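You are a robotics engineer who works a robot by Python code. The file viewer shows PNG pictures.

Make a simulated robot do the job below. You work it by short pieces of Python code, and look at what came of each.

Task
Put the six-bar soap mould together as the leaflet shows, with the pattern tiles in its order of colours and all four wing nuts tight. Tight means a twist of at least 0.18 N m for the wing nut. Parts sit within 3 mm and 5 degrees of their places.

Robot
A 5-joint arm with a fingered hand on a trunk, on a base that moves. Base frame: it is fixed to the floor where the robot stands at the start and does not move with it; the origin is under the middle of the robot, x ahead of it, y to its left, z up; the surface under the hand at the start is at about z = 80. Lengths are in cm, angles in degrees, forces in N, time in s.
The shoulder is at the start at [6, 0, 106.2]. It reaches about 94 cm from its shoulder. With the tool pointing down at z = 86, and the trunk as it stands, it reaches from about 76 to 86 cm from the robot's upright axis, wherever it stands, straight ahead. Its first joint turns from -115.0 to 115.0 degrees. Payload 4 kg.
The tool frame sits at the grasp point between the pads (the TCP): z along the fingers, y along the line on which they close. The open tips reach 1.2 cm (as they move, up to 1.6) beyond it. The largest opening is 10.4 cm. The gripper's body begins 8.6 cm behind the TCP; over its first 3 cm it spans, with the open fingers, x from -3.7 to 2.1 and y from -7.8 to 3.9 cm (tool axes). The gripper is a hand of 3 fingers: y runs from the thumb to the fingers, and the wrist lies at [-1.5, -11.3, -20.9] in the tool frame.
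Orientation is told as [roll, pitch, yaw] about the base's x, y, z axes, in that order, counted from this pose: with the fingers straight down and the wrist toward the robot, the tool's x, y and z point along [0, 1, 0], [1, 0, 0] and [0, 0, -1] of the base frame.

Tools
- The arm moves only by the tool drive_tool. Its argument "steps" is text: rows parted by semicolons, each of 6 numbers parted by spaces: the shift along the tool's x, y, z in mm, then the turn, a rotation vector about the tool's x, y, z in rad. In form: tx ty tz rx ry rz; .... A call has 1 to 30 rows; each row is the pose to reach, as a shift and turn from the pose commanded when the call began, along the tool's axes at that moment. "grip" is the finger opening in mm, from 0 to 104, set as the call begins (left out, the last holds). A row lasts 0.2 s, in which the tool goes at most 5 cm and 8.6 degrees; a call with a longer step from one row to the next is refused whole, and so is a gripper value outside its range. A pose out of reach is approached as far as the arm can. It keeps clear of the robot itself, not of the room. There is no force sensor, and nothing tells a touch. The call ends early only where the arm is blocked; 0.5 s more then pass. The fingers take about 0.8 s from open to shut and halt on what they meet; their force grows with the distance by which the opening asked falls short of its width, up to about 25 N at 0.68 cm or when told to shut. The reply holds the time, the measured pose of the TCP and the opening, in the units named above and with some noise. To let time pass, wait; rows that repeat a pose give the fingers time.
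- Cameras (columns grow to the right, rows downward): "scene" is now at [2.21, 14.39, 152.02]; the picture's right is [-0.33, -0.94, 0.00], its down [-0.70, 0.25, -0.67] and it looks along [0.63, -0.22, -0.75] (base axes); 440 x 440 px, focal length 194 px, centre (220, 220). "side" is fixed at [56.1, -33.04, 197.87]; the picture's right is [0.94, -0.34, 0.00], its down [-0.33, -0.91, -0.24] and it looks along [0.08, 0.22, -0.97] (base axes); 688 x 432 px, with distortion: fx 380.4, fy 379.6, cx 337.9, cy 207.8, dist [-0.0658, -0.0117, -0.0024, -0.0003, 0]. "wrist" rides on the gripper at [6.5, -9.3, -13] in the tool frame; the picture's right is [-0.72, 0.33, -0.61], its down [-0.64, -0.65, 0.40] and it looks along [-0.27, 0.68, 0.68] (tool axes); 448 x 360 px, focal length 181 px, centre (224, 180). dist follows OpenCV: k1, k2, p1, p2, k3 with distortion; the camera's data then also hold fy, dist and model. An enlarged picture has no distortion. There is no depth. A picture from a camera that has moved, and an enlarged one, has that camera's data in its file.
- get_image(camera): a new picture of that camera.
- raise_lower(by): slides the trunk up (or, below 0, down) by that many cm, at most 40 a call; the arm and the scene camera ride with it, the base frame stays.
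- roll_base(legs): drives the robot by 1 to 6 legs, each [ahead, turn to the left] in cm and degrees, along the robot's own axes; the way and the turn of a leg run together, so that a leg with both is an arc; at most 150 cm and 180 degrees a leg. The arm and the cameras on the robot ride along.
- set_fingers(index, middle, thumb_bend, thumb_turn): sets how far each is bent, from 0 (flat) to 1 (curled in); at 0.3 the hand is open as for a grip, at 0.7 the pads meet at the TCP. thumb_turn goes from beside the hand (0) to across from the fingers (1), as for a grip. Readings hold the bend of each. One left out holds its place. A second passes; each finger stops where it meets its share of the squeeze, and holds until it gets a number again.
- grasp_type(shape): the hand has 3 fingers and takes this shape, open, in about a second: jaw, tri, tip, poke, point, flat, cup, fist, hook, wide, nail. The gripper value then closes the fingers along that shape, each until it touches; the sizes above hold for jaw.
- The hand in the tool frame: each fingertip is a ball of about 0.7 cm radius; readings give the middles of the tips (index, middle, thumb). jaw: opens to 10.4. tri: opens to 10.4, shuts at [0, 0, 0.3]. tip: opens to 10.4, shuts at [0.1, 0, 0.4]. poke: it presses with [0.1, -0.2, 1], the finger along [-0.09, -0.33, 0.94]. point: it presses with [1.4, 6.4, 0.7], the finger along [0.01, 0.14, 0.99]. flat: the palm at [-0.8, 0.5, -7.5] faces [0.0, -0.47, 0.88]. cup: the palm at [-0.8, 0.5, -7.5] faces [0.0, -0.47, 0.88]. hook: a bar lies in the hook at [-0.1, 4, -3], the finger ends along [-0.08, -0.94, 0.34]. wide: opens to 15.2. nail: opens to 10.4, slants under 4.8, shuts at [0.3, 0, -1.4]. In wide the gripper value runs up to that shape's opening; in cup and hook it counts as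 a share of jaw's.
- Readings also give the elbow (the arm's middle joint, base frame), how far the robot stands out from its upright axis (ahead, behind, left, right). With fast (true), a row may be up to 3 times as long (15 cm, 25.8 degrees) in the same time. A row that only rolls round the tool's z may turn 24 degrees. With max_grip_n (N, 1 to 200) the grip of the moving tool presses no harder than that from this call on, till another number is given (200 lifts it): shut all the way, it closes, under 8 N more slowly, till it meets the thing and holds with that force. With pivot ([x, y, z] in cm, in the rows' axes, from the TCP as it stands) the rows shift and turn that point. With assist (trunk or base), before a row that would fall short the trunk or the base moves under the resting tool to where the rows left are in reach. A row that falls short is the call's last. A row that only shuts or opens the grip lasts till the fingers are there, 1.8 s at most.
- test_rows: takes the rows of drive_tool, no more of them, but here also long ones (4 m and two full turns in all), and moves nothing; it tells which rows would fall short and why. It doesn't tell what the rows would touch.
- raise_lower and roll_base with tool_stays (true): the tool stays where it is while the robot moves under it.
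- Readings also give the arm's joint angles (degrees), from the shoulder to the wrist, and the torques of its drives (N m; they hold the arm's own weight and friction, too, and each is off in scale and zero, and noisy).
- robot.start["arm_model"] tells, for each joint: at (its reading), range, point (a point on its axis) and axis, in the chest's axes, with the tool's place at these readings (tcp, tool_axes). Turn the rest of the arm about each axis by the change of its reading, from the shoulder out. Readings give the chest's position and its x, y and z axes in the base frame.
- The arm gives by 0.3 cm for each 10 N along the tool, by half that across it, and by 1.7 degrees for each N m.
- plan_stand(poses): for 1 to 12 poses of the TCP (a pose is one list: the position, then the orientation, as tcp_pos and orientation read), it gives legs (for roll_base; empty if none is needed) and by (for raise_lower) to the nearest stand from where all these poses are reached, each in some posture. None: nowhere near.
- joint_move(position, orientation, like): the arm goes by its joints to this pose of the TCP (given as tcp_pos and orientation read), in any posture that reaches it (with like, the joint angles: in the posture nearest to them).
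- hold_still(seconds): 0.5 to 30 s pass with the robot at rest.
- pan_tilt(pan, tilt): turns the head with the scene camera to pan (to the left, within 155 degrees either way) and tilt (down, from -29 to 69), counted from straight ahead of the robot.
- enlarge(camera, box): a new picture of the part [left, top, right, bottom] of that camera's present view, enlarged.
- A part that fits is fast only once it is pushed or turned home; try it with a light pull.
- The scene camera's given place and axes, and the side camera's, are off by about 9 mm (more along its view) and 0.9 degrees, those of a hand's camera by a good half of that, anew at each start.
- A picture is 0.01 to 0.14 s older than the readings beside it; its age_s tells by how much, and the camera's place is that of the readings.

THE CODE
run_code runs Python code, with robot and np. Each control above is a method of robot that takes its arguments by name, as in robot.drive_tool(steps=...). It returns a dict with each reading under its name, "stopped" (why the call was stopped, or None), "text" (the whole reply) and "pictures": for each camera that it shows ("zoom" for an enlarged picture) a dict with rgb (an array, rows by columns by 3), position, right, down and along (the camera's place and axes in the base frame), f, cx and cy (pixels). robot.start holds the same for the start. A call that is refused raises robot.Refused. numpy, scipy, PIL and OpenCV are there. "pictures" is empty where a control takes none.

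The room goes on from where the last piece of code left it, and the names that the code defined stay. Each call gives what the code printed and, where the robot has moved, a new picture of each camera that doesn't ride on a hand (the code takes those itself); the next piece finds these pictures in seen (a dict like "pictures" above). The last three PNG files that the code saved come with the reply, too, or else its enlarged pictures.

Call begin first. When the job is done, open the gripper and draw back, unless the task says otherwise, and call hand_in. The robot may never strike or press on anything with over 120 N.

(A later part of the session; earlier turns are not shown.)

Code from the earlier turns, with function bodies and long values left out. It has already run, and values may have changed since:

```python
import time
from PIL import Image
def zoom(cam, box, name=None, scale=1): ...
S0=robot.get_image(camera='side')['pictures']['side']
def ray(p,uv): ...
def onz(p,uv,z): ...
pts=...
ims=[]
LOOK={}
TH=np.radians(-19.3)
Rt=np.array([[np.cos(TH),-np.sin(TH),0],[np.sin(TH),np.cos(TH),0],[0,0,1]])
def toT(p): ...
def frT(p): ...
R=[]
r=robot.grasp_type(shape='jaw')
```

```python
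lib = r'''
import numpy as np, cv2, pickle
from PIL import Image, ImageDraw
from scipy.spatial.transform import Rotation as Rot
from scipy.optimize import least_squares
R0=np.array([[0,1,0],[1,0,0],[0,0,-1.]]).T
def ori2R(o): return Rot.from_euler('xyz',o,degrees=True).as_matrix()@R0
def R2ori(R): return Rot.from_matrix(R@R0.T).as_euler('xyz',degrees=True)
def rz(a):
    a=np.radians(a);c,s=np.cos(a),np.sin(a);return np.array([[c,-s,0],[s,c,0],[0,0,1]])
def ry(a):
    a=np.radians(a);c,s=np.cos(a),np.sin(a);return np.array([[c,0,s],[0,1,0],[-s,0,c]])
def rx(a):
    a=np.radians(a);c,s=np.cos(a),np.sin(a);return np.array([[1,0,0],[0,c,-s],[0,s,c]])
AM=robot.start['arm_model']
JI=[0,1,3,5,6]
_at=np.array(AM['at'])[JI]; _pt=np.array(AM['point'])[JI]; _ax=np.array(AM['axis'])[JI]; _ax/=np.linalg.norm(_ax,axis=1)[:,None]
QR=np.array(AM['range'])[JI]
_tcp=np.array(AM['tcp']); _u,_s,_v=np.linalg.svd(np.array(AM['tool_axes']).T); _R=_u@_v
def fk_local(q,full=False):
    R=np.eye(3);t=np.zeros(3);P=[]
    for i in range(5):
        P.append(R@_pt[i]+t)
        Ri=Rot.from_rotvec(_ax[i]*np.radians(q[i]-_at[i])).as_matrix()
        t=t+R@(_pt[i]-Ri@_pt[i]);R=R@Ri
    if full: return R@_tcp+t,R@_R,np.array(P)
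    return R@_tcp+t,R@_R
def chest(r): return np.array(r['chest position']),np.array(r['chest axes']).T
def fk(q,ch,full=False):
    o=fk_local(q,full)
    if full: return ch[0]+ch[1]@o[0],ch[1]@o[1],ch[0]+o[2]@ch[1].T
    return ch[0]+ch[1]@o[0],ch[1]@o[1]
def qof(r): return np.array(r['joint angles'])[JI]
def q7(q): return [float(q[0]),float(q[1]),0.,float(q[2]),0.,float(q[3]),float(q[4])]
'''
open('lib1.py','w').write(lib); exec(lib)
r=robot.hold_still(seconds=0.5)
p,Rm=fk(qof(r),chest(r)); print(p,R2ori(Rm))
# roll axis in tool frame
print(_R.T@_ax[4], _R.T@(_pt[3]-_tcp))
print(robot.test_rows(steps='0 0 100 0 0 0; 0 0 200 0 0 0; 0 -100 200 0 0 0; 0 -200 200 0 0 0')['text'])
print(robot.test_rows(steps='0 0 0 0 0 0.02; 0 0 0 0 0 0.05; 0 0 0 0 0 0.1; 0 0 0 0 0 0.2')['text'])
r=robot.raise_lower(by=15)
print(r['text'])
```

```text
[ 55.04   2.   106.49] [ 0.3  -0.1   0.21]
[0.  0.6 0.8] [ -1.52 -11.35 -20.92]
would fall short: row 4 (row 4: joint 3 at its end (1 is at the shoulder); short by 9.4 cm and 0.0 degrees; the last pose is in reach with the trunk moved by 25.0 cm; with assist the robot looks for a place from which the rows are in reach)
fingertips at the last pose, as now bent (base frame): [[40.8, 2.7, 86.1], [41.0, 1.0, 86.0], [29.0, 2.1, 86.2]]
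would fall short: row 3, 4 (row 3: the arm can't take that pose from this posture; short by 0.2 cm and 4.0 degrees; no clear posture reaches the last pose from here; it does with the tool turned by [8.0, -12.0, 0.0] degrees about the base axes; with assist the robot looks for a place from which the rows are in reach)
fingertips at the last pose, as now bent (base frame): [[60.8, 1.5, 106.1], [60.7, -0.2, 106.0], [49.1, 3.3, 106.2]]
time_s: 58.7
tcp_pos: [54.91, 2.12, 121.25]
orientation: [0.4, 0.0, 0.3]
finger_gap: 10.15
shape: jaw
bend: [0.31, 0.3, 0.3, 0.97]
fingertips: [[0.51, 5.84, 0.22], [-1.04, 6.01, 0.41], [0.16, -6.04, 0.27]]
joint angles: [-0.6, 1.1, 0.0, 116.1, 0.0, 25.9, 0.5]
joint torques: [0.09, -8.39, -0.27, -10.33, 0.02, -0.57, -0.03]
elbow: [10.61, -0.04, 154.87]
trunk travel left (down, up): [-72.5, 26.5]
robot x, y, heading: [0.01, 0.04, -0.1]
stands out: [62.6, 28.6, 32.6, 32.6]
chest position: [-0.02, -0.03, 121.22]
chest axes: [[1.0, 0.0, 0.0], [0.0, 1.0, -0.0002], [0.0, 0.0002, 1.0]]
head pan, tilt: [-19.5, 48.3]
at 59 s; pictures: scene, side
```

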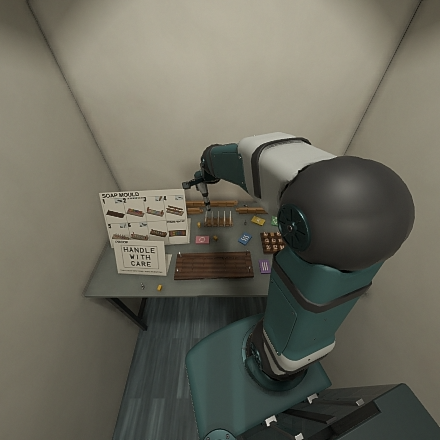

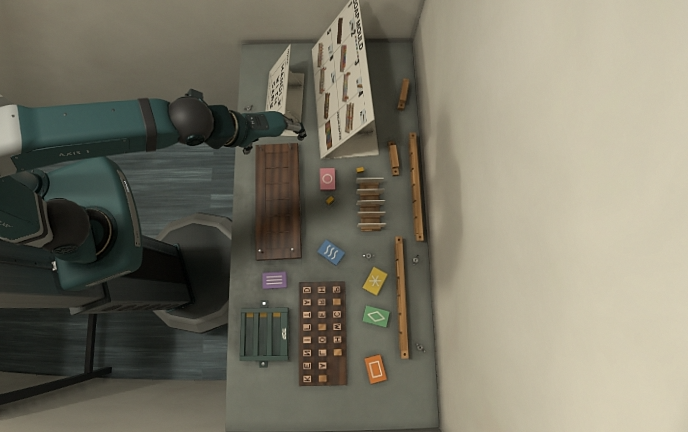

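```python
lib = r'''
TH=-19.3
Rt=rz(TH)
def toT(p): return np.asarray(p,float)@Rt
def frT(p): return np.asarray(p,float)@Rt.T
AX=np.array([0.6018,0,-0.7986]); AX/=np.linalg.norm(AX)
WR=np.array([-1.52,-11.35,-20.92])
L1=np.hypot(4.34,33.86); L2=np.hypot(33.3,12.75)
A1=np.degrees(np.arctan2(4.34,33.86))-1.02      # angle from vertical of upper arm at J2=0
A2=90+np.degrees(np.arctan2(12.75,33.3))-116.97 # angle from vertical of forearm at J2+J4=0
def Rloc(pitch,roll): return ry(pitch)@Rot.from_rotvec(AX*np.radians(roll)).as_matrix()@R0
class St: pass
if 'G' not in globals():
    G=St(); G.log=[]; G.cmd=None
def upd(r):
    G.r=r
    G.cp=toT(r['chest position']); G.cp[:2]=(G.cp[:2]+toT(list(r['robot x, y, heading'][:2])+[0])[:2])/2
    ca=np.array(r['chest axes'])
    G.head=np.degrees(np.arctan2(ca[0][1]-ca[1][0],ca[0][0]+ca[1][1]))-TH
    G.head=(G.head+180)%360-180
    G.p=toT(r['tcp_pos']); G.R=Rt.T@ori2R(r['orientation']); G.q=qof(r)
    G.log.append({k:v for k,v in r.items() if k not in('pictures','text')})
    if r.get('stopped'): print('STOPPED:',r['stopped'])
    return r
def shoulder(cp=None,head=None):
    cp=G.cp if cp is None else cp; head=G.head if head is None else head
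    return cp+rz(head)@np.array([6.,0,0])
def ik(p,pitch,roll,off=(0,0,0),cp=None,head=None):
    """p: T-frame place of the tool point off. returns tcp,R,q,az"""
    head=G.head if head is None else head
    S=shoulder(cp,head); Rl=Rloc(pitch,roll); d=np.array(p,float)-S
    e=Rl@(np.array(off,float)-WR)
    rho=np.hypot(d[0],d[1])
    az=np.degrees(np.arctan2(d[1],d[0])-np.arcsin(e[1]/rho))
    R=rz(az)@Rl
    rw=np.sqrt(rho**2-e[1]**2)-e[0]; zw=d[2]-e[2]
    D=np.hypot(rw,zw); c=(D*D-L1*L1-L2*L2)/(2*L1*L2)
    if abs(c)>1: q=np.full(5,np.nan)
    else:
        el=np.arccos(c); a1=np.arctan2(rw,zw)-np.arctan2(L2*np.sin(el),L1+L2*np.cos(el))
        j2=np.degrees(a1)-A1; j24=np.degrees(a1+el)-A2
        q=np.array([(head-az+180)%360-180,j2,j24-j2,143+pitch-j24,roll])
    return np.array(p,float)-R@np.array(off,float),R,q,az
def fkT(q,cp=None,head=None,full=False):
    head=G.head if head is None else head
    S=shoulder(cp,head); az=head-q[0]
    a1=np.radians(q[1]+A1); a2=np.radians(q[1]+q[2]+A2)
    E=S+rz(az)@np.array([L1*np.sin(a1),0,L1*np.cos(a1)])
    W=E+rz(az)@np.array([L2*np.sin(a2),0,L2*np.cos(a2)])
    R=rz(az)@Rloc(q[1]+q[2]+q[3]-143,q[4])
    if full: return W-R@WR,R,S,E,W
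    return W-R@WR,R
def qok(q,m=1.0): return bool(np.all(np.isfinite(q)) and np.all(q>QR[:,0]+m) and np.all(q<QR[:,1]-m))
def report(tag=''):
    pf,Rf=fkT(G.q)
    s=f"{tag} tcp {np.round(G.p,2)} fk {np.round(pf,2)} q {G.q} az {G.head-G.q[0]:.1f} pitch {G.q[1:4].sum()-143:.1f} gap {G.r['finger_gap']}"
    if G.cmd is not None: s+=f" err {np.round(G.p-G.cmd[0],2)} rot {np.round(np.degrees(Rot.from_matrix(Rf@G.cmd[1].T).as_rotvec()),1)}"
    print(s)
def sync():
    G.cmd=fkT(G.q); G.pr=(G.q[1:4].sum()-143,G.q[4])
def jmove(p,pitch,roll,off=(0,0,0),quiet=False):
    t,R,q,az=ik(p,pitch,roll,off); assert qok(q),q
    upd(robot.joint_move(position=[float(x) for x in frT(t)],orientation=[float(x) for x in R2ori(Rt@R)],like=q7(q)))
    G.cmd=(t,R); G.pr=(pitch,roll)
    if not quiet: report('jmove')
def send(poses,**kw):
    for i in range(0,len(poses),30):
        ch=poses[i:i+30]; p0,Rc=G.cmd; rows=[]
        for t,R in ch:
            d=Rc.T@(t-p0)*10; w=Rot.from_matrix(Rc.T@R).as_rotvec()
            rows.append('%.3f %.3f %.3f %.6f %.6f %.6f'%(*d,*w))
        r=upd(robot.drive_tool(steps='; '.join(rows),**kw))
        G.cmd=ch[-1]
        if r.get('stopped'):
            print(r['text']); sync(); raise RuntimeError('stopped')
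    return r
def plan(p,pitch=None,roll=None,off=(0,0,0),step=2.5,astep=5,start=None):
    off=np.array(off,float)
    p0,pi0,ro0=start if start is not None else (G.cmd[0]+G.cmd[1]@off,*G.pr)
    pitch=pi0 if pitch is None else pitch; roll=ro0 if roll is None else roll
    p=np.array(p,float)
    daz=abs(ik(p,pitch,roll,off)[3]-ik(p0,pi0,ro0,off)[3])
    n=int(max(1,np.ceil(np.linalg.norm(p-p0)/step),np.ceil((abs(pitch-pi0)+abs(roll-ro0)+daz)/astep)))
    out=[]
    for k in range(1,n+1):
        s=k/n; t,R,q,az=ik(p0+(p-p0)*s,pi0+(pitch-pi0)*s,ro0+(roll-ro0)*s,off)
        assert qok(q),('out of reach',k,n,q)
        out.append((t,R))
    return out,(p,pitch,roll)
def go(p,pitch=None,roll=None,off=(0,0,0),step=2.5,astep=5,quiet=False,hold=0,**kw):
    poses,e=plan(p,pitch,roll,off,step,astep)
    send(poses+[poses[-1]]*hold,**kw); G.pr=e[1:]
    if not quiet: report('go')
def rel(d,**kw): go(G.cmd[0]+np.array(d,float),**kw)
def grip(mm,n=None,rows=5,quiet=False):
    kw={'grip':float(mm)}
    if n: kw['max_grip_n']=n
    send([G.cmd]*rows,**kw)
    if not quiet: print('grip',G.r['finger_gap'],G.r['bend'],G.r['fingertips'])
def trunk(z):
    while abs(z-G.cp[2])>0.3:
        d=float(np.clip(z-G.cp[2],-40,40)); upd(robot.raise_lower(by=d))
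        if abs(d)<40: break
    sync()
'''
open('lib2.py','w').write(lib); exec(lib)
upd(robot.hold_still(seconds=0.5)); sync(); report(); print(G.cp,G.head, ik(G.p,*G.pr)[2])
jmove([48,10,108],0,0)
go([48,0,104],0,0)
go([55,-10,104],15,0)
go([55,-10,104],37,0)
go([55,-10,104],37,60)
go([50,0,104],0,0)
```

```text
tcp [ 51.12  20.15 121.3 ] fk [ 51.22  20.12 121.34] q [ -0.6   1.1 116.   25.9   0.5] az 19.9 pitch 0.0 gap 10.15 err [-0.1   0.02 -0.04] rot [0. 0. 0.]
[ -0.    -0.   121.22] 19.30000000000001 [ -0.67   0.99 116.19  25.82   0.5 ]
jmove tcp [ 47.99  10.01 107.9 ] fk [ 47.99   9.99 107.92] q [ 10.6   5.7 136.5   1.   -0.1] az 8.7 pitch 0.2 gap 10.15 err [-0.01  0.01 -0.1 ] rot [-0.1  0.2  0.1]
go tcp [ 48.07  -0.02 104.  ] fk [ 48.11   0.02 104.02] q [ 24.   11.1 138.9  -6.9   0. ] az -4.7 pitch 0.1 gap 10.15 err [ 0.07 -0.02  0.  ] rot [0.  0.1 0. ]
go tcp [ 55.17  -9.95 104.1 ] fk [ 55.05  -9.95 104.05] q [ 34.6  25.6 110.6  21.9   0.2] az -15.3 pitch 15.1 gap 10.15 err [0.17 0.05 0.1 ] rot [ 0.1  0.1 -0.1]
go tcp [ 55.07  -9.99 104.02] fk [ 54.99  -9.93 103.98] q [34.6 37.6 89.3 53.1  0.2] az -15.3 pitch 37.0 gap 10.15 err [0.07 0.01 0.02] rot [ 0.  -0.  -0.1]
go tcp [ 55.08  -9.92 104.08] fk [ 54.98 -10.04 104.02] q [37.3 33.  97.3 49.7 59.9] az -18.0 pitch 37.0 gap 10.15 err [0.08 0.08 0.08] rot [-0.  0.  0.]
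go tcp [ 50.03   0.09 103.94] fk [ 50.  -0. 104.] q [ 23.8  13.4 135.5  -5.9  -0.3] az -4.5 pitch 0.0 gap 10.15 err [ 0.03  0.09 -0.06] rot [-0.2  0.   0.3]
at 73 s; pictures: scene, side
```

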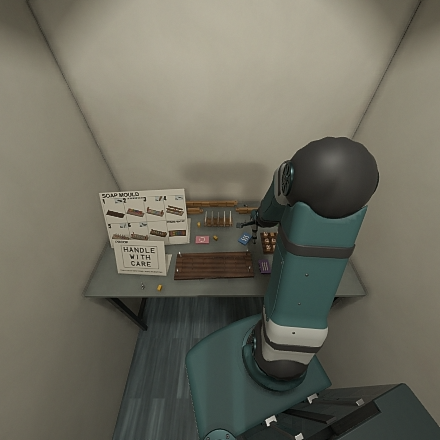

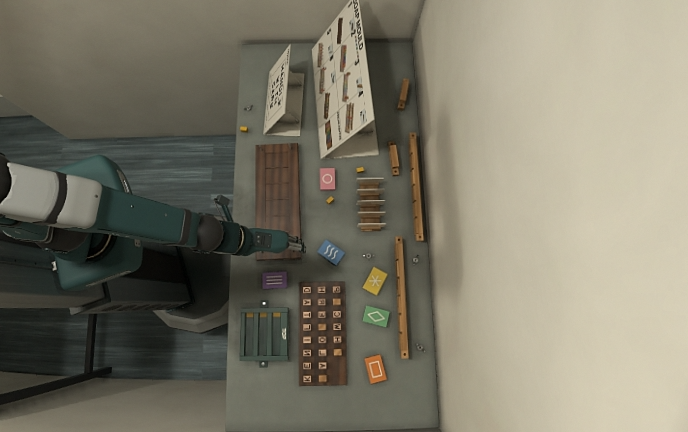

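```python
lib = r'''
SZ={'side':(688,432),'wrist':(448,360),'scene':(440,440)}
def toolpose():
    pf,Rf=fkT(G.q)
    p=0.6*pf+0.4*G.p
    w=Rot.from_matrix(Rf.T@G.R).as_rotvec()
    return p,Rf@Rot.from_rotvec(0.15*w).as_matrix()
def pic2cam(p,cam):
    Rc=Rt.T@np.array([p['right'],p['down'],p['along']]).T; u,s,v=np.linalg.svd(Rc)
    c=dict(cam=cam,rgb=p['rgb'],f=p['f'],cx=p['cx'],cy=p['cy'],C0=toT(p['position']),R0=u@v)
    c['tool']=toolpose(); c['toolread']=(G.p.copy(),G.R.copy()); c['cp']=G.cp.copy(); c['head']=G.head
    return c
def enl(cam,box):
    return pic2cam(robot.enlarge(camera=cam,box=[int(round(b)) for b in box])['pictures']['zoom'],cam)
def big(cam,k=3,box=None):
    W,H=SZ[cam]; box=box or (0,0,W,H)
    tw,th=W/k,H/k
    nx=int(np.ceil((box[2]-box[0])/(tw-6))); ny=int(np.ceil((box[3]-box[1])/(th-6)))
    xs=np.linspace(box[0],box[2]-tw,nx) if nx>1 else [(box[0]+box[2]-tw)/2]
    ys=np.linspace(box[1],box[3]-th,ny) if ny>1 else [(box[1]+box[3]-th)/2]
    T=[enl(cam,(max(0,x),max(0,y),min(W,x+tw),min(H,y+th))) for y in ys for x in xs]
    f=np.median([t['f'] for t in T])
    x0=min(-t['cx']/t['f'] for t in T); x1=max((t['rgb'].shape[1]-t['cx'])/t['f'] for t in T)
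    y0=min(-t['cy']/t['f'] for t in T); y1=max((t['rgb'].shape[0]-t['cy'])/t['f'] for t in T)
    Wb,Hb=int((x1-x0)*f),int((y1-y0)*f); cx,cy=-x0*f,-y0*f
    acc=np.zeros((Hb,Wb,3),np.float32); ws=np.zeros((Hb,Wb),np.float32)
    for t in T:
        s=f/t['f']; h,w=t['rgb'].shape[:2]
        M=np.array([[s,0,cx-0.5-s*(t['cx']-0.5)],[0,s,cy-0.5-s*(t['cy']-0.5)]])
        wt=np.minimum.outer(np.minimum(np.arange(h),np.arange(h)[::-1]),np.minimum(np.arange(w),np.arange(w)[::-1])).clip(0,10).astype(np.float32)+1e-3
        ww=cv2.warpAffine(wt,M,(Wb,Hb)); acc+=cv2.warpAffine(t['rgb'],M,(Wb,Hb),flags=cv2.INTER_CUBIC,borderMode=cv2.BORDER_REPLICATE).astype(np.float32)*ww[...,None]; ws+=ww
    c=dict(T[0]); c.update(rgb=(acc/np.maximum(ws,1e-6)[...,None]).clip(0,255).astype(np.uint8),f=f,cx=cx,cy=cy)
    return c
def save(im,name,scale=1):
    if isinstance(im,dict): im=im['rgb']
    if scale!=1: im=cv2.resize(im,None,fx=scale,fy=scale,interpolation=cv2.INTER_AREA if scale<1 else cv2.INTER_CUBIC)
    Image.fromarray(im).save(name)
'''
open('lib3.py','w').write(lib); exec(lib)
t=time.time()
VW=[]
upd(robot.grasp_type(shape='flat'))
VW.append(big('wrist',2.1)); print(time.time()-t, VW[0]['rgb'].shape, VW[0]['f'],VW[0]['cx'],VW[0]['cy'])
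save(VW[0],'a.png')
print(robot.hold_still(seconds=0.5)['time_s'])
```

```text
5.732459783554077 (753, 938, 3) 379.9 469.00128406708586 376.91336477987414
74.7
at 75 s; pictures: scene, side, a.png
```

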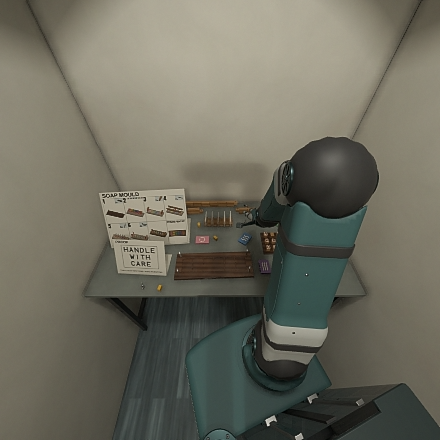

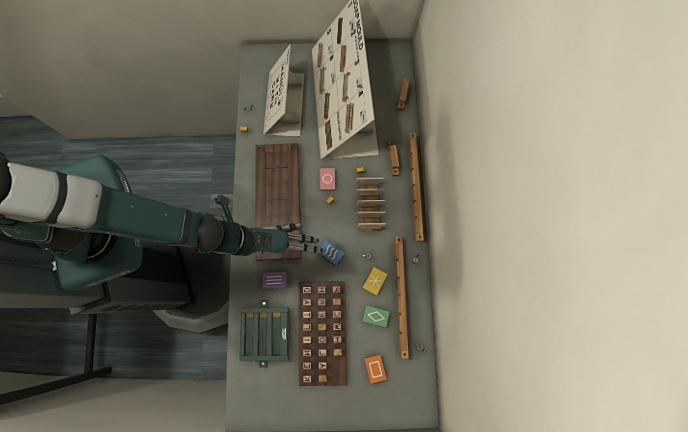

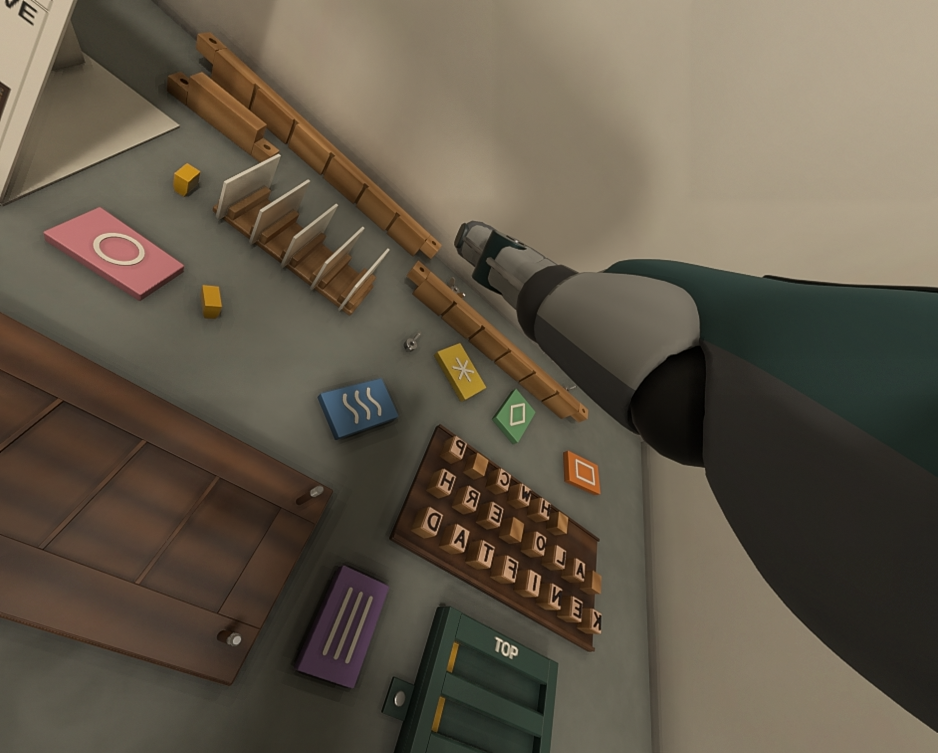

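```python
for p,pi,ro in [([55,12,100],20,0),([62,-15,100],30,0),([70,-20,100],37,50),([62,-5,100],37,-50),([66,0,97],20,-25),([52,15,98],40,30),([58,-22,98],5,0),([50,5,100],37,-100),([55,5,100],37,100)]:
    go(p,pi,ro); upd(robot.hold_still(seconds=0.5)); VW.append(big('wrist',2.1))
go([45,-25,108],20,0)
ims=[cv2.resize(v['rgb'],(469,376)) for v in VW[1:]]
save(np.vstack([np.hstack(ims[i*3:i*3+3]) for i in range(3)]),'a.png')
```

```text
go tcp [ 54.96  11.88 100.07] fk [ 54.96  11.95 100.03] q [  9.6  31.7 107.8  23.8   0.1] az 9.7 pitch 20.3 gap 9.6 err [-0.04 -0.12  0.07] rot [-0.   0.3 -0.1]
go tcp [ 61.96 -14.95 100.  ] fk [ 62.02 -14.94  99.97] q [37.5 49.  75.3 48.7  0. ] az -18.2 pitch 30.0 gap 9.6 err [-0.04  0.05  0.  ] rot [0. 0. 0.]
go tcp [ 69.96 -20.01 100.02] fk [ 69.91 -20.01  99.86] q [41.3 72.5 30.7 76.7 50.1] az -22.0 pitch 36.9 gap 9.6 err [-0.04 -0.01  0.02] rot [-0.  -0.1 -0.1]
go tcp [61.89 -5.1  99.97] fk [ 61.95  -4.97 100.03] q [ 24.6  50.3  73.2  56.5 -50.1] az -5.3 pitch 37.0 gap 9.6 err [-0.11 -0.1  -0.03] rot [-0.   0.   0.1]
go tcp [66.09 -0.07 97.14] fk [66.   -0.03 97.09] q [ 21.1  48.2  82.6  32.  -25. ] az -1.8 pitch 19.8 gap 9.6 err [ 0.09 -0.07  0.14] rot [-0.  -0.2 -0. ]
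go tcp [52.04 15.07 97.9 ] fk [51.98 15.07 97.94] q [ 7.2 40.  97.2 45.7 30. ] az 12.1 pitch 39.9 gap 9.6 err [ 0.04  0.07 -0.1 ] rot [ 0.  -0.1  0.1]
go tcp [ 58.09 -21.86  97.97] fk [ 57.98 -21.96  98.02] q [ 45.4  37.5 105.4   5.    0. ] az -26.1 pitch 4.9 gap 9.6 err [ 0.09  0.14 -0.03] rot [-0.  -0.1  0. ]
go tcp [49.93  5.1  99.96] fk [49.93  5.05 99.97] q [  10.5   29.7  111.6   38.8 -100. ] az 8.8 pitch 37.1 gap 9.6 err [-0.07  0.1  -0.04] rot [-0.   0.1  0.1]
go tcp [55.04  4.99 99.91] fk [54.98  5.02 99.92] q [ 19.5  32.3 107.   40.8  99.9] az -0.2 pitch 37.1 gap 9.6 err [ 0.04 -0.01 -0.09] rot [0.  0.1 0.1]
go tcp [ 45.01 -25.07 108.02] fk [ 45.03 -24.95 107.96] q [ 55.5  19.6 111.4  31.9   0. ] az -36.2 pitch 19.9 gap 9.6 err [ 0.01 -0.07  0.02] rot [-0.1 -0.1  0.1]
at 128 s; pictures: scene, side, a.png
```

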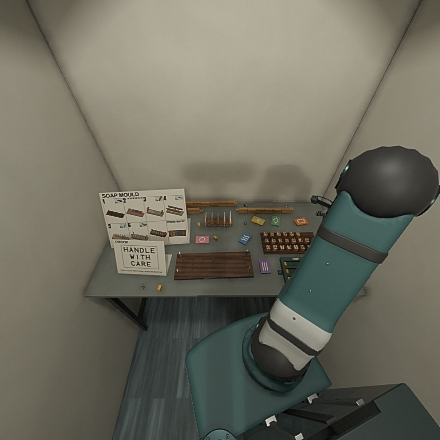

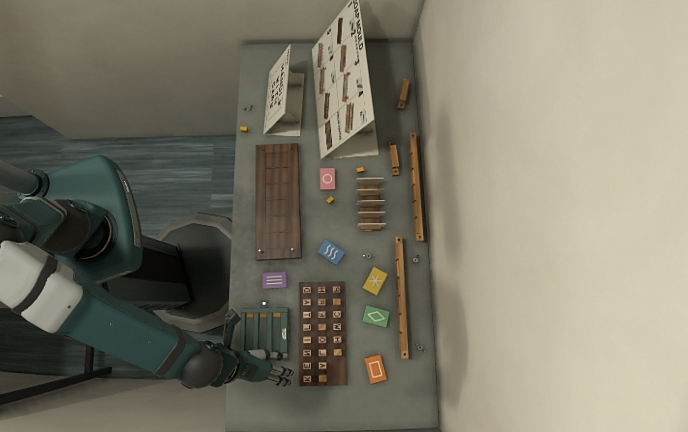

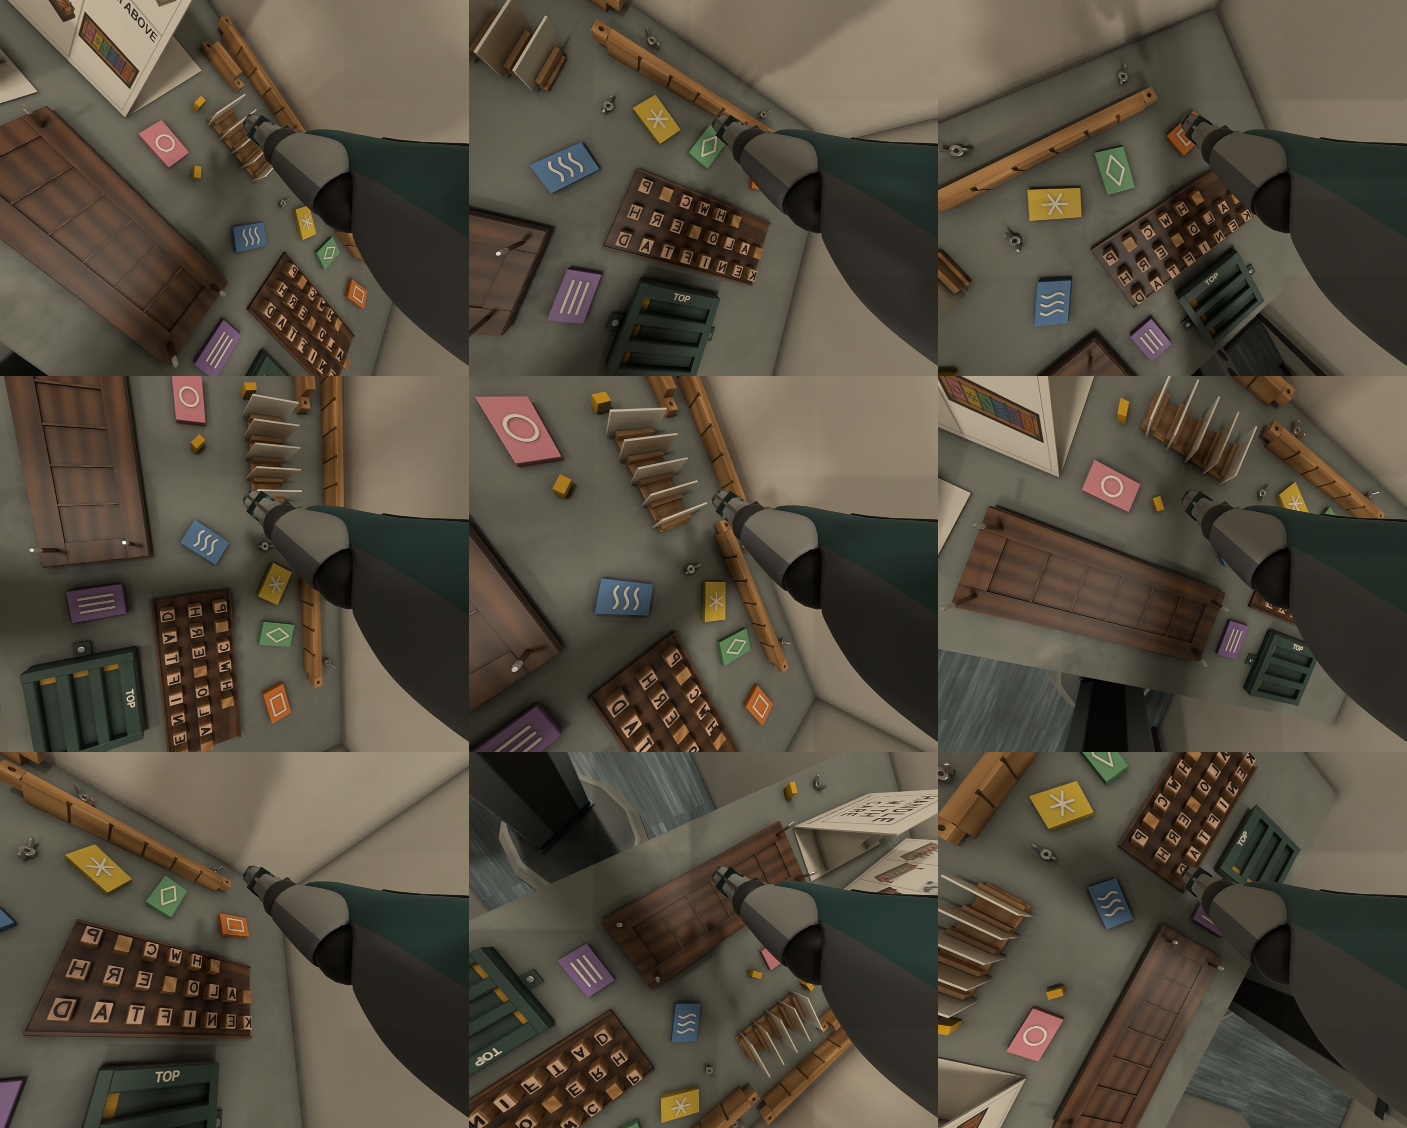

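```python
lib = r'''
if 'CAL' not in globals(): CAL={'wrist':np.zeros(6),'side':np.zeros(6),'scene':np.zeros(6)}
def campose(c,cal=None):
    if 'fix' in c and cal is None: return c['fix']
    x=CAL[c['cam']] if cal is None else cal
    if c['cam']=='wrist':
        p,R=c['tool']; C=p+R@MOUNT[0]; Rc=R@MOUNT[1]
    else: C,Rc=c['C0'],c['R0']
    return C+Rc@x[:3],Rc@Rot.from_rotvec(np.radians(x[3:6])).as_matrix()
def proj(c,P,pose=None):
    C,Rc=campose(c) if pose is None else pose
    d=(np.asarray(P,float).reshape(-1,3)-C)@Rc
    return np.c_[c['f']*d[:,0]/d[:,2]+c['cx']-0.5,c['f']*d[:,1]/d[:,2]+c['cy']-0.5]
def rays(c,uv):
    C,Rc=campose(c); uv=np.asarray(uv,float).reshape(-1,2)
    d=np.c_[(uv[:,0]+0.5-c['cx'])/c['f'],(uv[:,1]+0.5-c['cy'])/c['f'],np.ones(len(uv))]@Rc.T
    return C,d/np.linalg.norm(d,axis=1)[:,None]
def atz(c,uv,z):
    C,d=rays(c,uv); return C+d*((z-C[2])/d[:,2])[:,None]
def tri(obs):
    A=np.zeros((3,3));b=np.zeros(3)
    for c,uv in obs:
        C,d=rays(c,uv);M=np.eye(3)-np.outer(d[0],d[0]);A+=M;b+=M@C
    return np.linalg.solve(A,b)
def ortho(c,u0,u1,v0,v1,z,s=20):
    """top view: up = +u, left = +v; s px per cm"""
    H,W=int(round((u1-u0)*s)),int(round((v1-v0)*s))
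    vv,uu=np.meshgrid(v1-(np.arange(W)+.5)/s,u1-(np.arange(H)+.5)/s)
    P=np.c_[uu.ravel(),vv.ravel(),np.full(uu.size,z)]
    C,Rc=campose(c); m=proj(c,P); m[((P-C)@Rc)[:,2]<1]=-10
    m=m.reshape(H,W,2).astype(np.float32)
    return cv2.remap(c['rgb'],m[...,0],m[...,1],cv2.INTER_CUBIC)
def gridon(im,u0,u1,v0,v1,s,g=5,lines=False):
    I=Image.fromarray(im); D=ImageDraw.Draw(I)
    us=np.arange(np.ceil(u0/g)*g,u1,g); vs=np.arange(np.ceil(v0/g)*g,v1,g)
    for u in us:
        y=(u1-u)*s-.5; D.text((2,y-5),'%g'%u,fill=(0,255,255))
        for v in vs:
            x=(v1-v)*s-.5; D.line([x-2,y,x+2,y],fill=(0,255,255)); D.line([x,y-2,x,y+2],fill=(0,255,255))
    for v in vs: D.text(((v1-v)*s-5,2),'%g'%v,fill=(0,255,255))
    return np.array(I)
def top(c,u0,u1,v0,v1,z,s=20,g=5): return gridon(ortho(c,u0,u1,v0,v1,z,s),u0,u1,v0,v1,s,g)
'''
open('lib4.py','w').write(lib); exec(lib)
ms=[(c['toolread'][1].T@(c['C0']-c['toolread'][0]),c['toolread'][1].T@c['R0']) for c in VW]
print(np.array([m[0] for m in ms])); print(np.array([Rot.from_matrix(m[1]).as_rotvec(degrees=True) for m in ms]))
MOUNT=(np.mean([m[0] for m in ms],0),Rot.from_matrix([m[1] for m in ms]).mean().as_matrix())
go([25,-25,108],20,0) if False else None
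SC0=big('scene',5,(80,180,345,305))
SD0=big('side',5,(225,35,445,410))
save(top(SD0,28,96,-45,80,81,11),'a.png')
```

```text
[[  6.31  -9.4  -12.88]
 [  6.4   -9.36 -12.94]
 [  6.4   -9.2  -13.12]
 [  6.37  -9.27 -12.85]
 [  6.46  -9.2  -12.97]
 [  6.65  -9.34 -12.83]
 [  6.46  -9.32 -12.92]
 [  6.34  -9.44 -12.89]
 [  6.47  -9.37 -12.96]
 [  6.37  -9.41 -12.97]]
[[-38.74  47.93 134.42]
 [-38.9   47.73 134.57]
 [-38.72  47.86 134.46]
 [-38.81  48.03 134.49]
 [-38.77  47.94 134.42]
 [-38.98  47.85 134.25]
 [-38.73  47.95 134.42]
 [-38.95  48.   134.34]
 [-38.86  47.87 134.32]
 [-38.74  47.98 134.29]]
at 128 s; pictures: a.png
```

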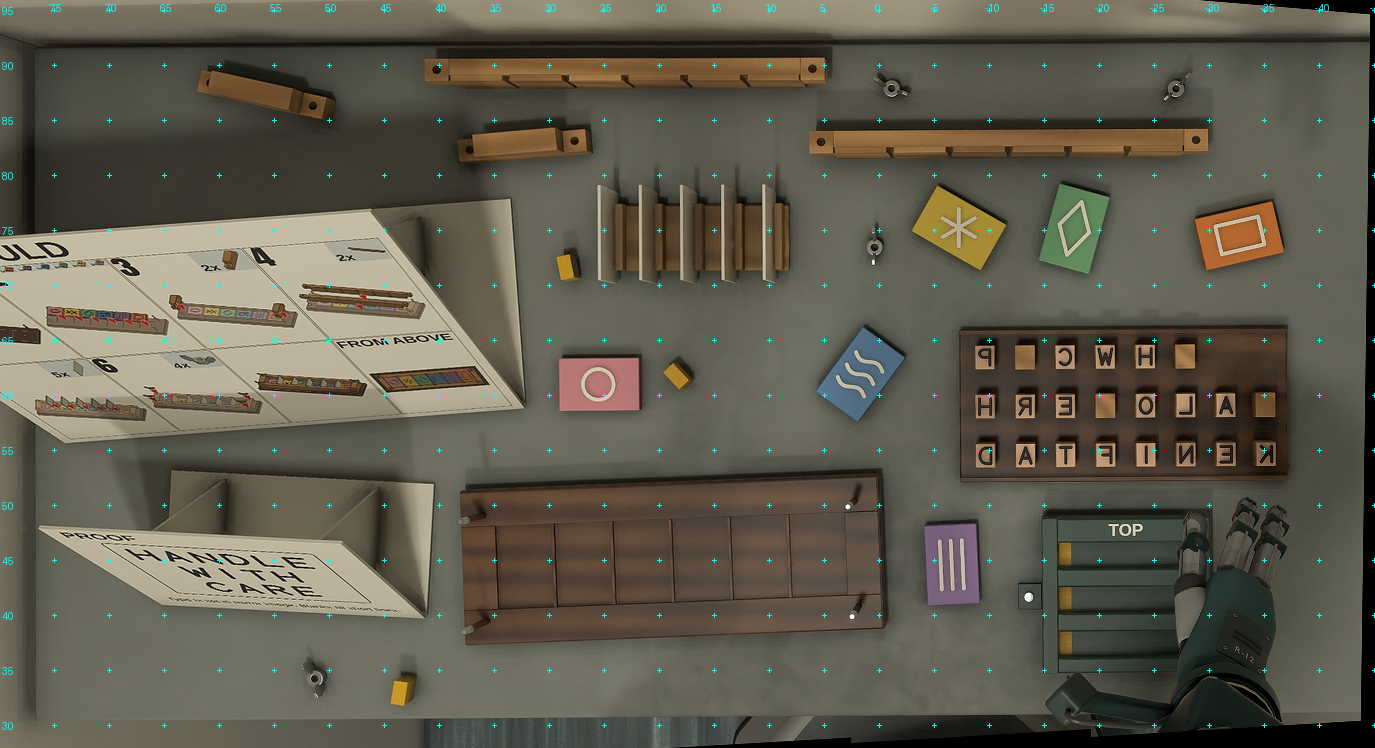

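```python
ms=[(c['tool'][1].T@(c['C0']-c['tool'][0]),c['tool'][1].T@c['R0']) for c in VW]
print('vs fused pose: std',np.std([m[0] for m in ms],0), np.std([Rot.from_matrix(m[1]).as_rotvec(degrees=True) for m in ms],0))
MOUNT=(np.mean([m[0] for m in ms],0),Rot.from_matrix([m[1] for m in ms]).mean().as_matrix()); print(MOUNT)
# landmarks (u,v,z guess, half size)
LM={'pink':(61,25.6,81.2,2.0),'blue':(62,1.7,81.2,2.2),'purple':(44.7,-6.6,81.2,2.6),'yellow':(75.3,-7.2,81.2,2.0),'green':(75.2,-17.7,81.2,2.4),'orange':(74.5,-32.7,81.2,2.5),'TOP':(47.7,-22.4,82,1.6),
'D':(54.6,-9.7,83,0.9),'P':(63.5,-9.6,83,0.9),'T':(54.6,-16.9,83,0.9),'W':(63.5,-20.5,83,0.9),'N':(54.6,-27.8,83,0.9),'K':(54.6,-35.1,83,0.9),'R':(59,-13.3,83,0.9),'L':(59,-27.8,83,0.9)}
LMuv={k:proj(SD0,[v[0],v[1],81])[0] for k,v in LM.items()}
LMP={k:atz(SD0,LMuv[k],v[2])[0] for k,v in LM.items()}
def gray(im): return cv2.GaussianBlur(im.astype(np.float32).min(2),(0,0),1.0)
def match(cref,c,P,h,sr,s=25):
    T=gray(ortho(cref,P[0]-h,P[0]+h,P[1]-h,P[1]+h,P[2],s)); H=h+sr
    I=gray(ortho(c,P[0]-H,P[0]+H,P[1]-H,P[1]+H,P[2],s))
    m=cv2.matchTemplate(I,T,cv2.TM_CCOEFF_NORMED); y,x=np.unravel_index(m.argmax(),m.shape)
    if not(0<y<m.shape[0]-1 and 0<x<m.shape[1]-1): return None,0
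    dx=(m[y,x-1]-m[y,x+1])/(2*(m[y,x-1]-2*m[y,x]+m[y,x+1])); dy=(m[y-1,x]-m[y+1,x])/(2*(m[y-1,x]-2*m[y,x]+m[y+1,x]))
    oy,ox=(I.shape[0]-T.shape[0])/2,(I.shape[1]-T.shape[1])/2
    return np.array([P[0]-(y+dy-oy)/s,P[1]-(x+dx-ox)/s,P[2]]),m.max()
def collect(views,keys,sr,th):
    O=[]
    for i,c in enumerate(views):
        for k in keys:
            Q,sc=match(SD0,c,LMP[k],LM[k][3],sr)
            if sc>th: O.append((i,k,proj(c,Q)[0],sc))
    return O
def ba(views,O,keys):
    n=len(views)
    def unpack(x): return x[:6],x[6:12],x[12:18],x[18:18+3*len(keys)].reshape(-1,3),x[18+3*len(keys):].reshape(n,6)
    def res(x):
        cw,cs,cc,P,dp=unpack(x); r=[]
        poses=[]
        for i,c in enumerate(views):
            C,Rc=campose(c,cw if c['cam']=='wrist' else cc)
            poses.append((C+dp[i,:3],Rot.from_rotvec(np.radians(dp[i,3:])).as_matrix()@Rc))
        for i,k,uv,sc in O: r+=list((proj(views[i],P[keys.index(k)],poses[i])[0]-uv)/0.6)
        ps=campose(SD0,cs)
        r+=list(((proj(SD0,P,ps)-np.array([LMuv[k] for k in keys]))/0.5).ravel())
        r+=list(cw/0.6)+list(cs/1.0)+list(cc/1.0)+list((dp/np.array([.04,.04,.04,.08,.08,.08])).ravel())
        return np.array(r)
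    x0=np.r_[CAL['wrist'],CAL['side'],CAL['scene'],np.ravel([LMP[k] for k in keys]),np.zeros(6*n)]
    s=least_squares(res,x0,loss='soft_l1'); cw,cs,cc,P,dp=unpack(s.x)
    CAL.update(wrist=cw,side=cs,scene=cc)
    for k,p in zip(keys,P): LMP[k]=p
    e=s.fun[:2*len(O)].reshape(-1,2)*0.6
    print(len(O),'med',np.median(np.hypot(*e.T)),'max',np.sort(np.hypot(*e.T))[-4:],CAL); return dp
views=VW+[SC0]
tk=['pink','blue','purple','yellow','green','orange']
O=collect(views,tk,2.5,0.6); ba(views,O,tk)
for k in LM:
    if k not in tk: LMP[k]=atz(SD0,LMuv[k],LMP['blue'][2]+LM[k][2]-81.2)[0]
for k in tk: print(k,LMP[k])
```

```text
vs fused pose: std [0.06 0.06 0.08] [0.08 0.07 0.07]
(array([  6.44,  -9.33, -12.93]), array([[-0.72, -0.64, -0.27],
       [ 0.33, -0.65,  0.68],
       [-0.61,  0.4 ,  0.68]]))
47 med 0.16443039359515338 max [0.53 1.2  2.64 8.9 ] {'wrist': array([ 0.07,  0.32,  1.22,  0.4 , -0.1 ,  0.03]), 'side': array([ 0.06,  1.08, -0.65, -0.05,  0.57,  0.23]), 'scene': array([ 0.62, -0.81, -0.23,  0.7 , -0.56,  0.27])}
pink [62.28 24.31 81.35]
blue [63.15  0.41 81.29]
purple [45.81 -7.8  81.27]
yellow [76.4  -8.57 81.26]
green [ 76.24 -19.1   81.22]
orange [ 75.45 -34.14  81.16]
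at 128 s; pictures: none, as the robot has not moved
```

```python
keys=list(LM)
O=collect(views,keys,0.8,0.7); dp=ba(views,O,keys)
O=collect(views,keys,0.4,0.75); dp=ba(views,O,keys)
for k in keys: print(k,LMP[k],sum(o[1]==k for o in O))
print(dp)
# the camera's own reported pose against my fused pose
print(np.array([c['C0']-(c['tool'][0]+c['tool'][1]@MOUNT[0]) for c in VW]))
save(top(SD0,34,58,-4,42,81.5,30,2),'a.png')
```

```text
126 med 0.08265296225759378 max [0.23 0.24 0.26 0.27] {'wrist': array([-0.03,  0.28,  1.28,  0.33,  0.02,  0.02]), 'side': array([ 0.11,  0.83, -0.55, -0.16,  0.54,  0.27]), 'scene': array([ 0.47, -0.64, -0.16,  0.77, -0.48,  0.21])}
123 med 0.08407702317344419 max [0.27 0.27 0.32 0.33] {'wrist': array([-0.03,  0.28,  1.29,  0.33,  0.02,  0.02]), 'side': array([ 0.09,  0.8 , -0.56, -0.18,  0.55,  0.26]), 'scene': array([ 0.45, -0.64, -0.17,  0.77, -0.48,  0.2 ])}
pink [62.28 24.32 81.25] 7
blue [63.14  0.44 81.27] 9
purple [45.79 -7.77 81.25] 8
yellow [76.38 -8.56 81.22] 11
green [ 76.22 -19.08  81.21] 8
orange [ 75.42 -34.12  81.21] 6
TOP [ 48.82 -23.49  82.41] 9
D [ 55.8  -10.97  83.07] 9
P [ 64.55 -10.93  83.06] 10
T [ 55.73 -18.06  83.05] 9
W [ 64.45 -21.67  83.04] 9
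N [ 55.64 -28.8   83.05] 6
K [ 55.61 -35.99  83.07] 5
R [ 60.08 -14.54  83.06] 10
L [ 60.   -28.83  83.05] 7
[[ 0.01 -0.01  0.02 -0.03 -0.04  0.  ]
 [-0.   -0.01 -0.   -0.01  0.02 -0.  ]
 [ 0.   -0.01 -0.02 -0.02 -0.02 -0.05]
 [ 0.    0.01 -0.01  0.01 -0.02 -0.02]
 [-0.    0.02 -0.02  0.04  0.02 -0.01]
 [-0.    0.02 -0.01  0.02  0.    0.06]
 [-0.01  0.   -0.    0.    0.03  0.01]
 [-0.02 -0.01  0.01 -0.03  0.03 -0.03]
 [ 0.01 -0.    0.01 -0.   -0.04  0.  ]
 [ 0.02 -0.    0.02 -0.01 -0.04  0.  ]
 [ 0.   -0.    0.    0.   -0.    0.  ]]
[[-0.06 -0.04 -0.1 ]
 [-0.04 -0.05  0.02]
 [ 0.15 -0.12  0.11]
 [-0.03 -0.01 -0.11]
 [ 0.02  0.01 -0.03]
 [-0.04  0.13 -0.05]
 [ 0.01  0.06 -0.06]
 [-0.07 -0.01 -0.02]
 [-0.05  0.    0.04]
 [-0.01  0.03  0.09]]
at 128 s; pictures: a.png
```

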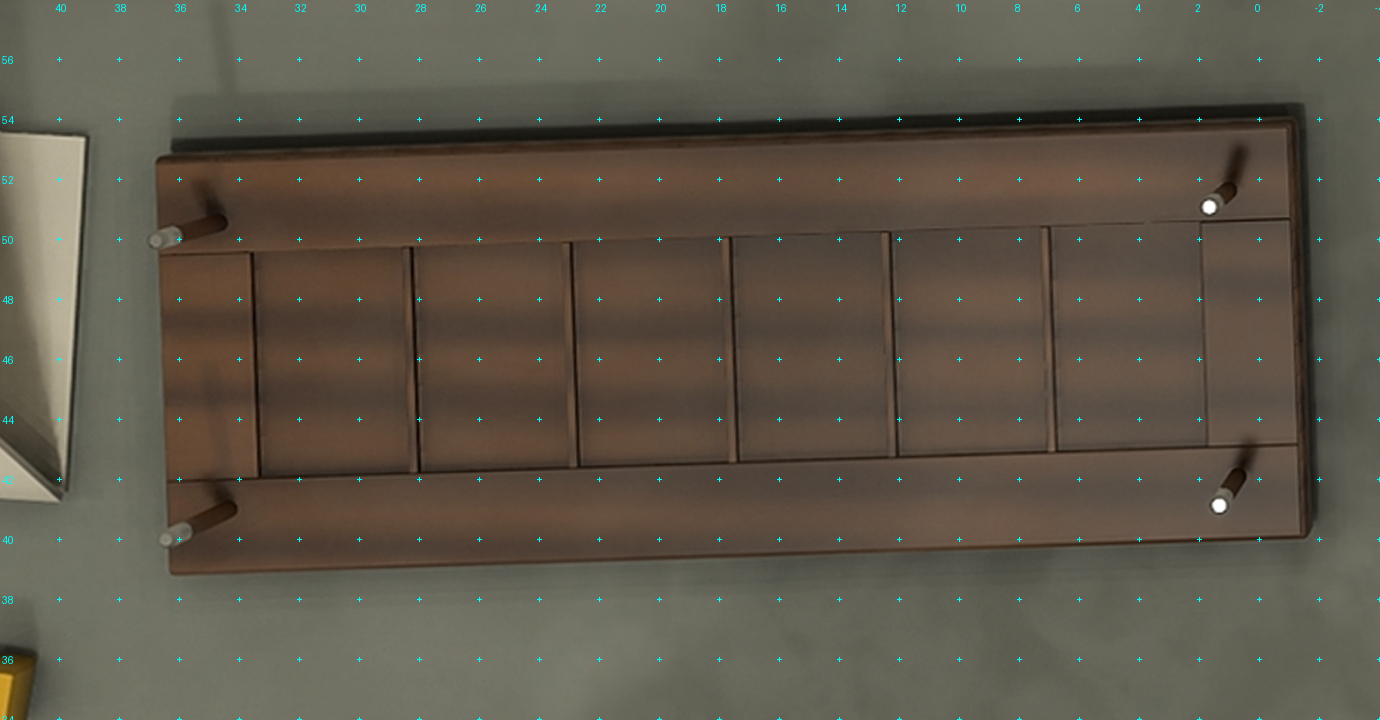

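```python
lib = r'''
def view(c,P,half,N=400,up=(0,0,1)):
    """virtual camera looking straight at P, half-width in cm; returns camera dict"""
    C,Rc=campose(c); P=np.array(P,float); z=P-C; D=np.linalg.norm(z); z/=D
    up=np.array(up,float)
    if abs(z@up)>0.93: up=np.array([1.,0,0])
    x=np.cross(z,up); x/=np.linalg.norm(x); y=np.cross(z,x); Rn=np.array([x,y,z]).T
    W,H=(N,N) if np.isscalar(N) else N
    f=W/2/half*D
    Kn=np.array([[f,0,W/2-.5],[0,f,H/2-.5],[0,0,1]]); K=np.array([[c['f'],0,c['cx']-.5],[0,c['f'],c['cy']-.5],[0,0,1]])
    Hm=K@Rc.T@Rn@np.linalg.inv(Kn)
    im=cv2.warpPerspective(c['rgb'],Hm,(W,H),flags=cv2.INTER_CUBIC|cv2.WARP_INVERSE_MAP)
    return dict(cam=c['cam'],rgb=im,f=f,cx=W/2,cy=H/2,fix=(C,Rn))
def gam(im,g=0.7): return (255*(im/255.)**g).astype(np.uint8)
def mosaic(ims,nc=3):
    ims=[i['rgb'] if isinstance(i,dict) else i for i in ims]
    while len(ims)%nc: ims.append(np.zeros_like(ims[0]))
    return np.vstack([np.hstack(ims[i:i+nc]) for i in range(0,len(ims),nc)])
def campred(cam):
    if cam=='side': return dict(SD0,f=380.4,cx=337.9,cy=207.8)
    if cam=='wrist': return dict(cam='wrist',tool=toolpose(),f=181.4,cx=224,cy=180)
    return pic2cam(robot.get_image(camera='scene')['pictures']['scene'],'scene')
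def look(cam,P,half,kmax=6):
    """one enlarged picture round the point P"""
    c=campred(cam); C,Rc=campose(c); P=np.array(P,float); W,H=SZ[cam]
    z=P-C; z/=np.linalg.norm(z); x=np.cross(z,Rc[:,1]); x/=np.linalg.norm(x); y=np.cross(z,x)
    Q=np.array([P+half*(np.cos(a)*x+np.sin(a)*y) for a in np.arange(0,6.28,.4)])
    uv=proj(c,Q)
    if cam=='side':
        n=(uv-[337.9,207.8])/380.; r2=(n**2).sum(1,keepdims=True); uv=n*(1-.0658*r2-.0117*r2*r2)*380+[337.9,207.8]
    lo,hi=uv.min(0),uv.max(0); m=(lo+hi)/2; k=min(kmax,W/(hi[0]-lo[0]),H/(hi[1]-lo[1])); k=max(k,1.0)
    w,h=W/k,H/k; x0=np.clip(m[0]-w/2,0,W-w); y0=np.clip(m[1]-h/2,0,H-h)
    return enl(cam,(x0,y0,x0+w,y0+h))
def draw(c,segs,col=(0,255,255),pts=None):
    im=c['rgb'].copy() if isinstance(c,dict) else c
    for a,b in segs:
        q=proj(c,[a,b])
        if np.abs(q).max()<1e4: cv2.line(im,tuple(np.round(q[0]*16).astype(int)),tuple(np.round(q[1]*16).astype(int)),col,1,cv2.LINE_AA,4)
    if pts is not None:
        for q in proj(c,pts): cv2.circle(im,tuple(np.round(q*16).astype(int)),32,(255,0,0),-1,cv2.LINE_AA,4)
    return dict(c,rgb=im)
'''
open('lib5.py','w').write(lib); exec(lib)
V=[view(c,[42.2,0.6,83.5],5,450) for c in [VW[0],VW[2],VW[4],VW[8],SC0,SD0]]
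save(gam(mosaic(V)),'a.png')
```

```text
at 128 s; pictures: a.png
```

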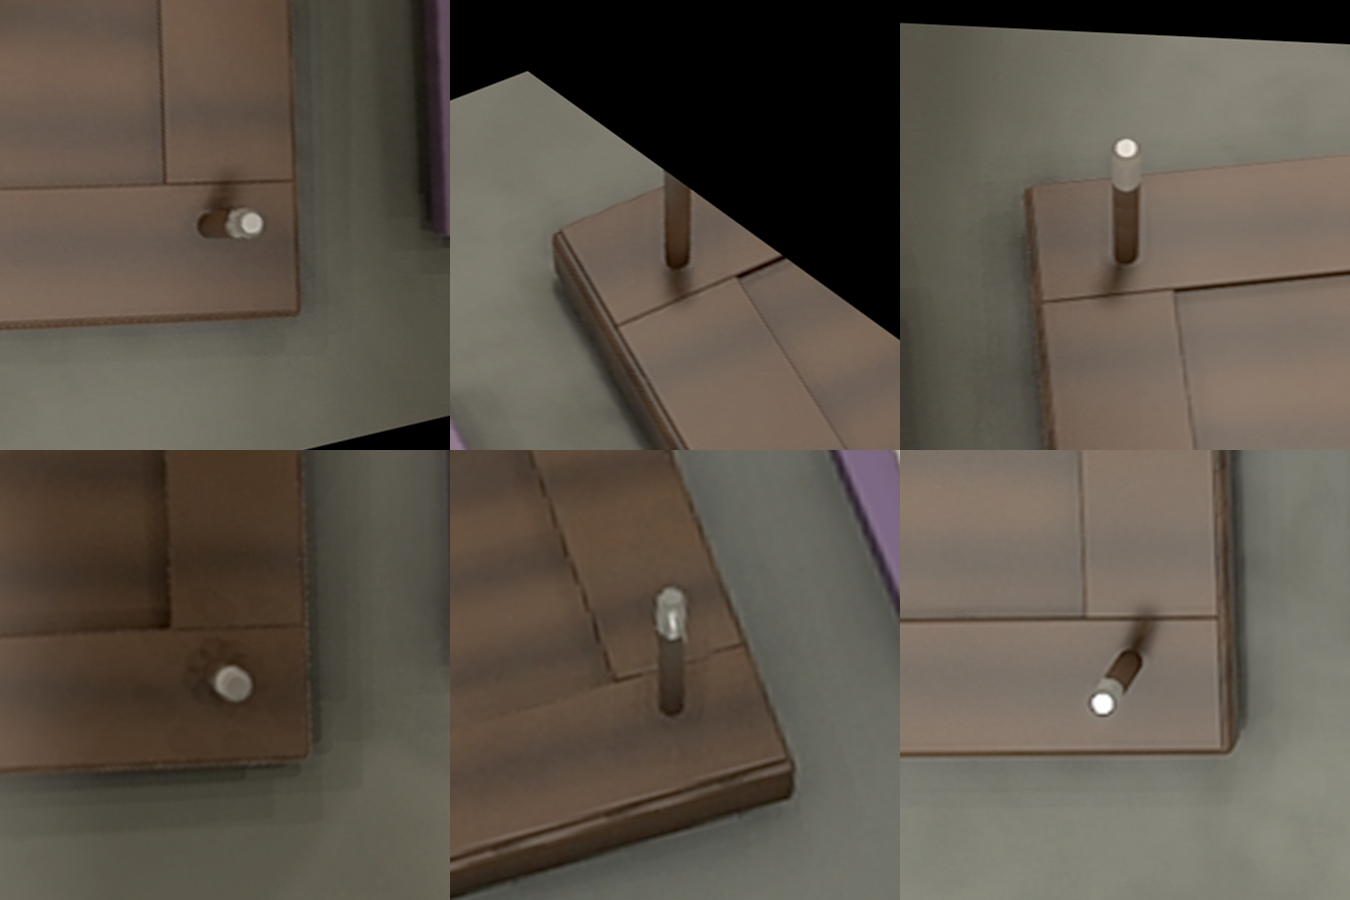

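```python
def tv(obs):
    o=[(V[i],(x-450*(i%3),y-450*(i//3))) for i,x,y in obs]; P=tri(o)
    print(P,[np.round(proj(c,P)[0]-uv,1) for c,uv in o]); return P
tv([(0,251,222),(2,1126,148),(3,235,685),(4,671,597),(5,1102,704)])
tv([(0,166,183),(1,737,276),(2,1173,290),(3,170,628),(4,614,680),(5,1085,617)])
tv([(0,210,225),(1,678,259),(2,1126,255),(4,672,708),(5,1130,662)])
tv([(0,240,223),(2,1126,181),(4,671,630),(5,1109,692)])
tv([(1,559,263),(4,792,795)])
V=[view(c,[74.3,-0.9,80.8],2.6,450) for c in [VW[0],VW[2],VW[3],VW[5],SC0,SD0]]
save(gam(mosaic(V)),'a.png')
save(gam(top(SD0,68,96,-4,64,83.2,20,2)),'b.png')
```

```text
[42.21  0.67 86.94] [array([1.5, 0.2]), array([ 2.2, -0.1]), array([1.4, 0.2]), array([0. , 0.7]), array([-0.4, -0.8])]
[43.2   1.7  82.05] [array([ 0.2, -1.3]), array([-0.3,  1.3]), array([ 2.9, -1.1]), array([ 1.7, -0.3]), array([1.4, 0.5]), array([-1. ,  0.9])]
[42.2   0.66 82.02] [array([0. , 0.2]), array([-1. ,  2.2]), array([ 1.3, -1.7]), array([-0.2, -0.9]), array([-0.3,  0.4])]
[42.2   0.66 85.55] [array([-0.4,  0.3]), array([ 1.5, -0.5]), array([ 0.7, -0.3]), array([ 1.2, -0.6])]
[40.07 -1.51 80.46] [array([-1.6,  0.1]), array([-1.7, -0.1])]
at 128 s; pictures: a.png, b.png
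```

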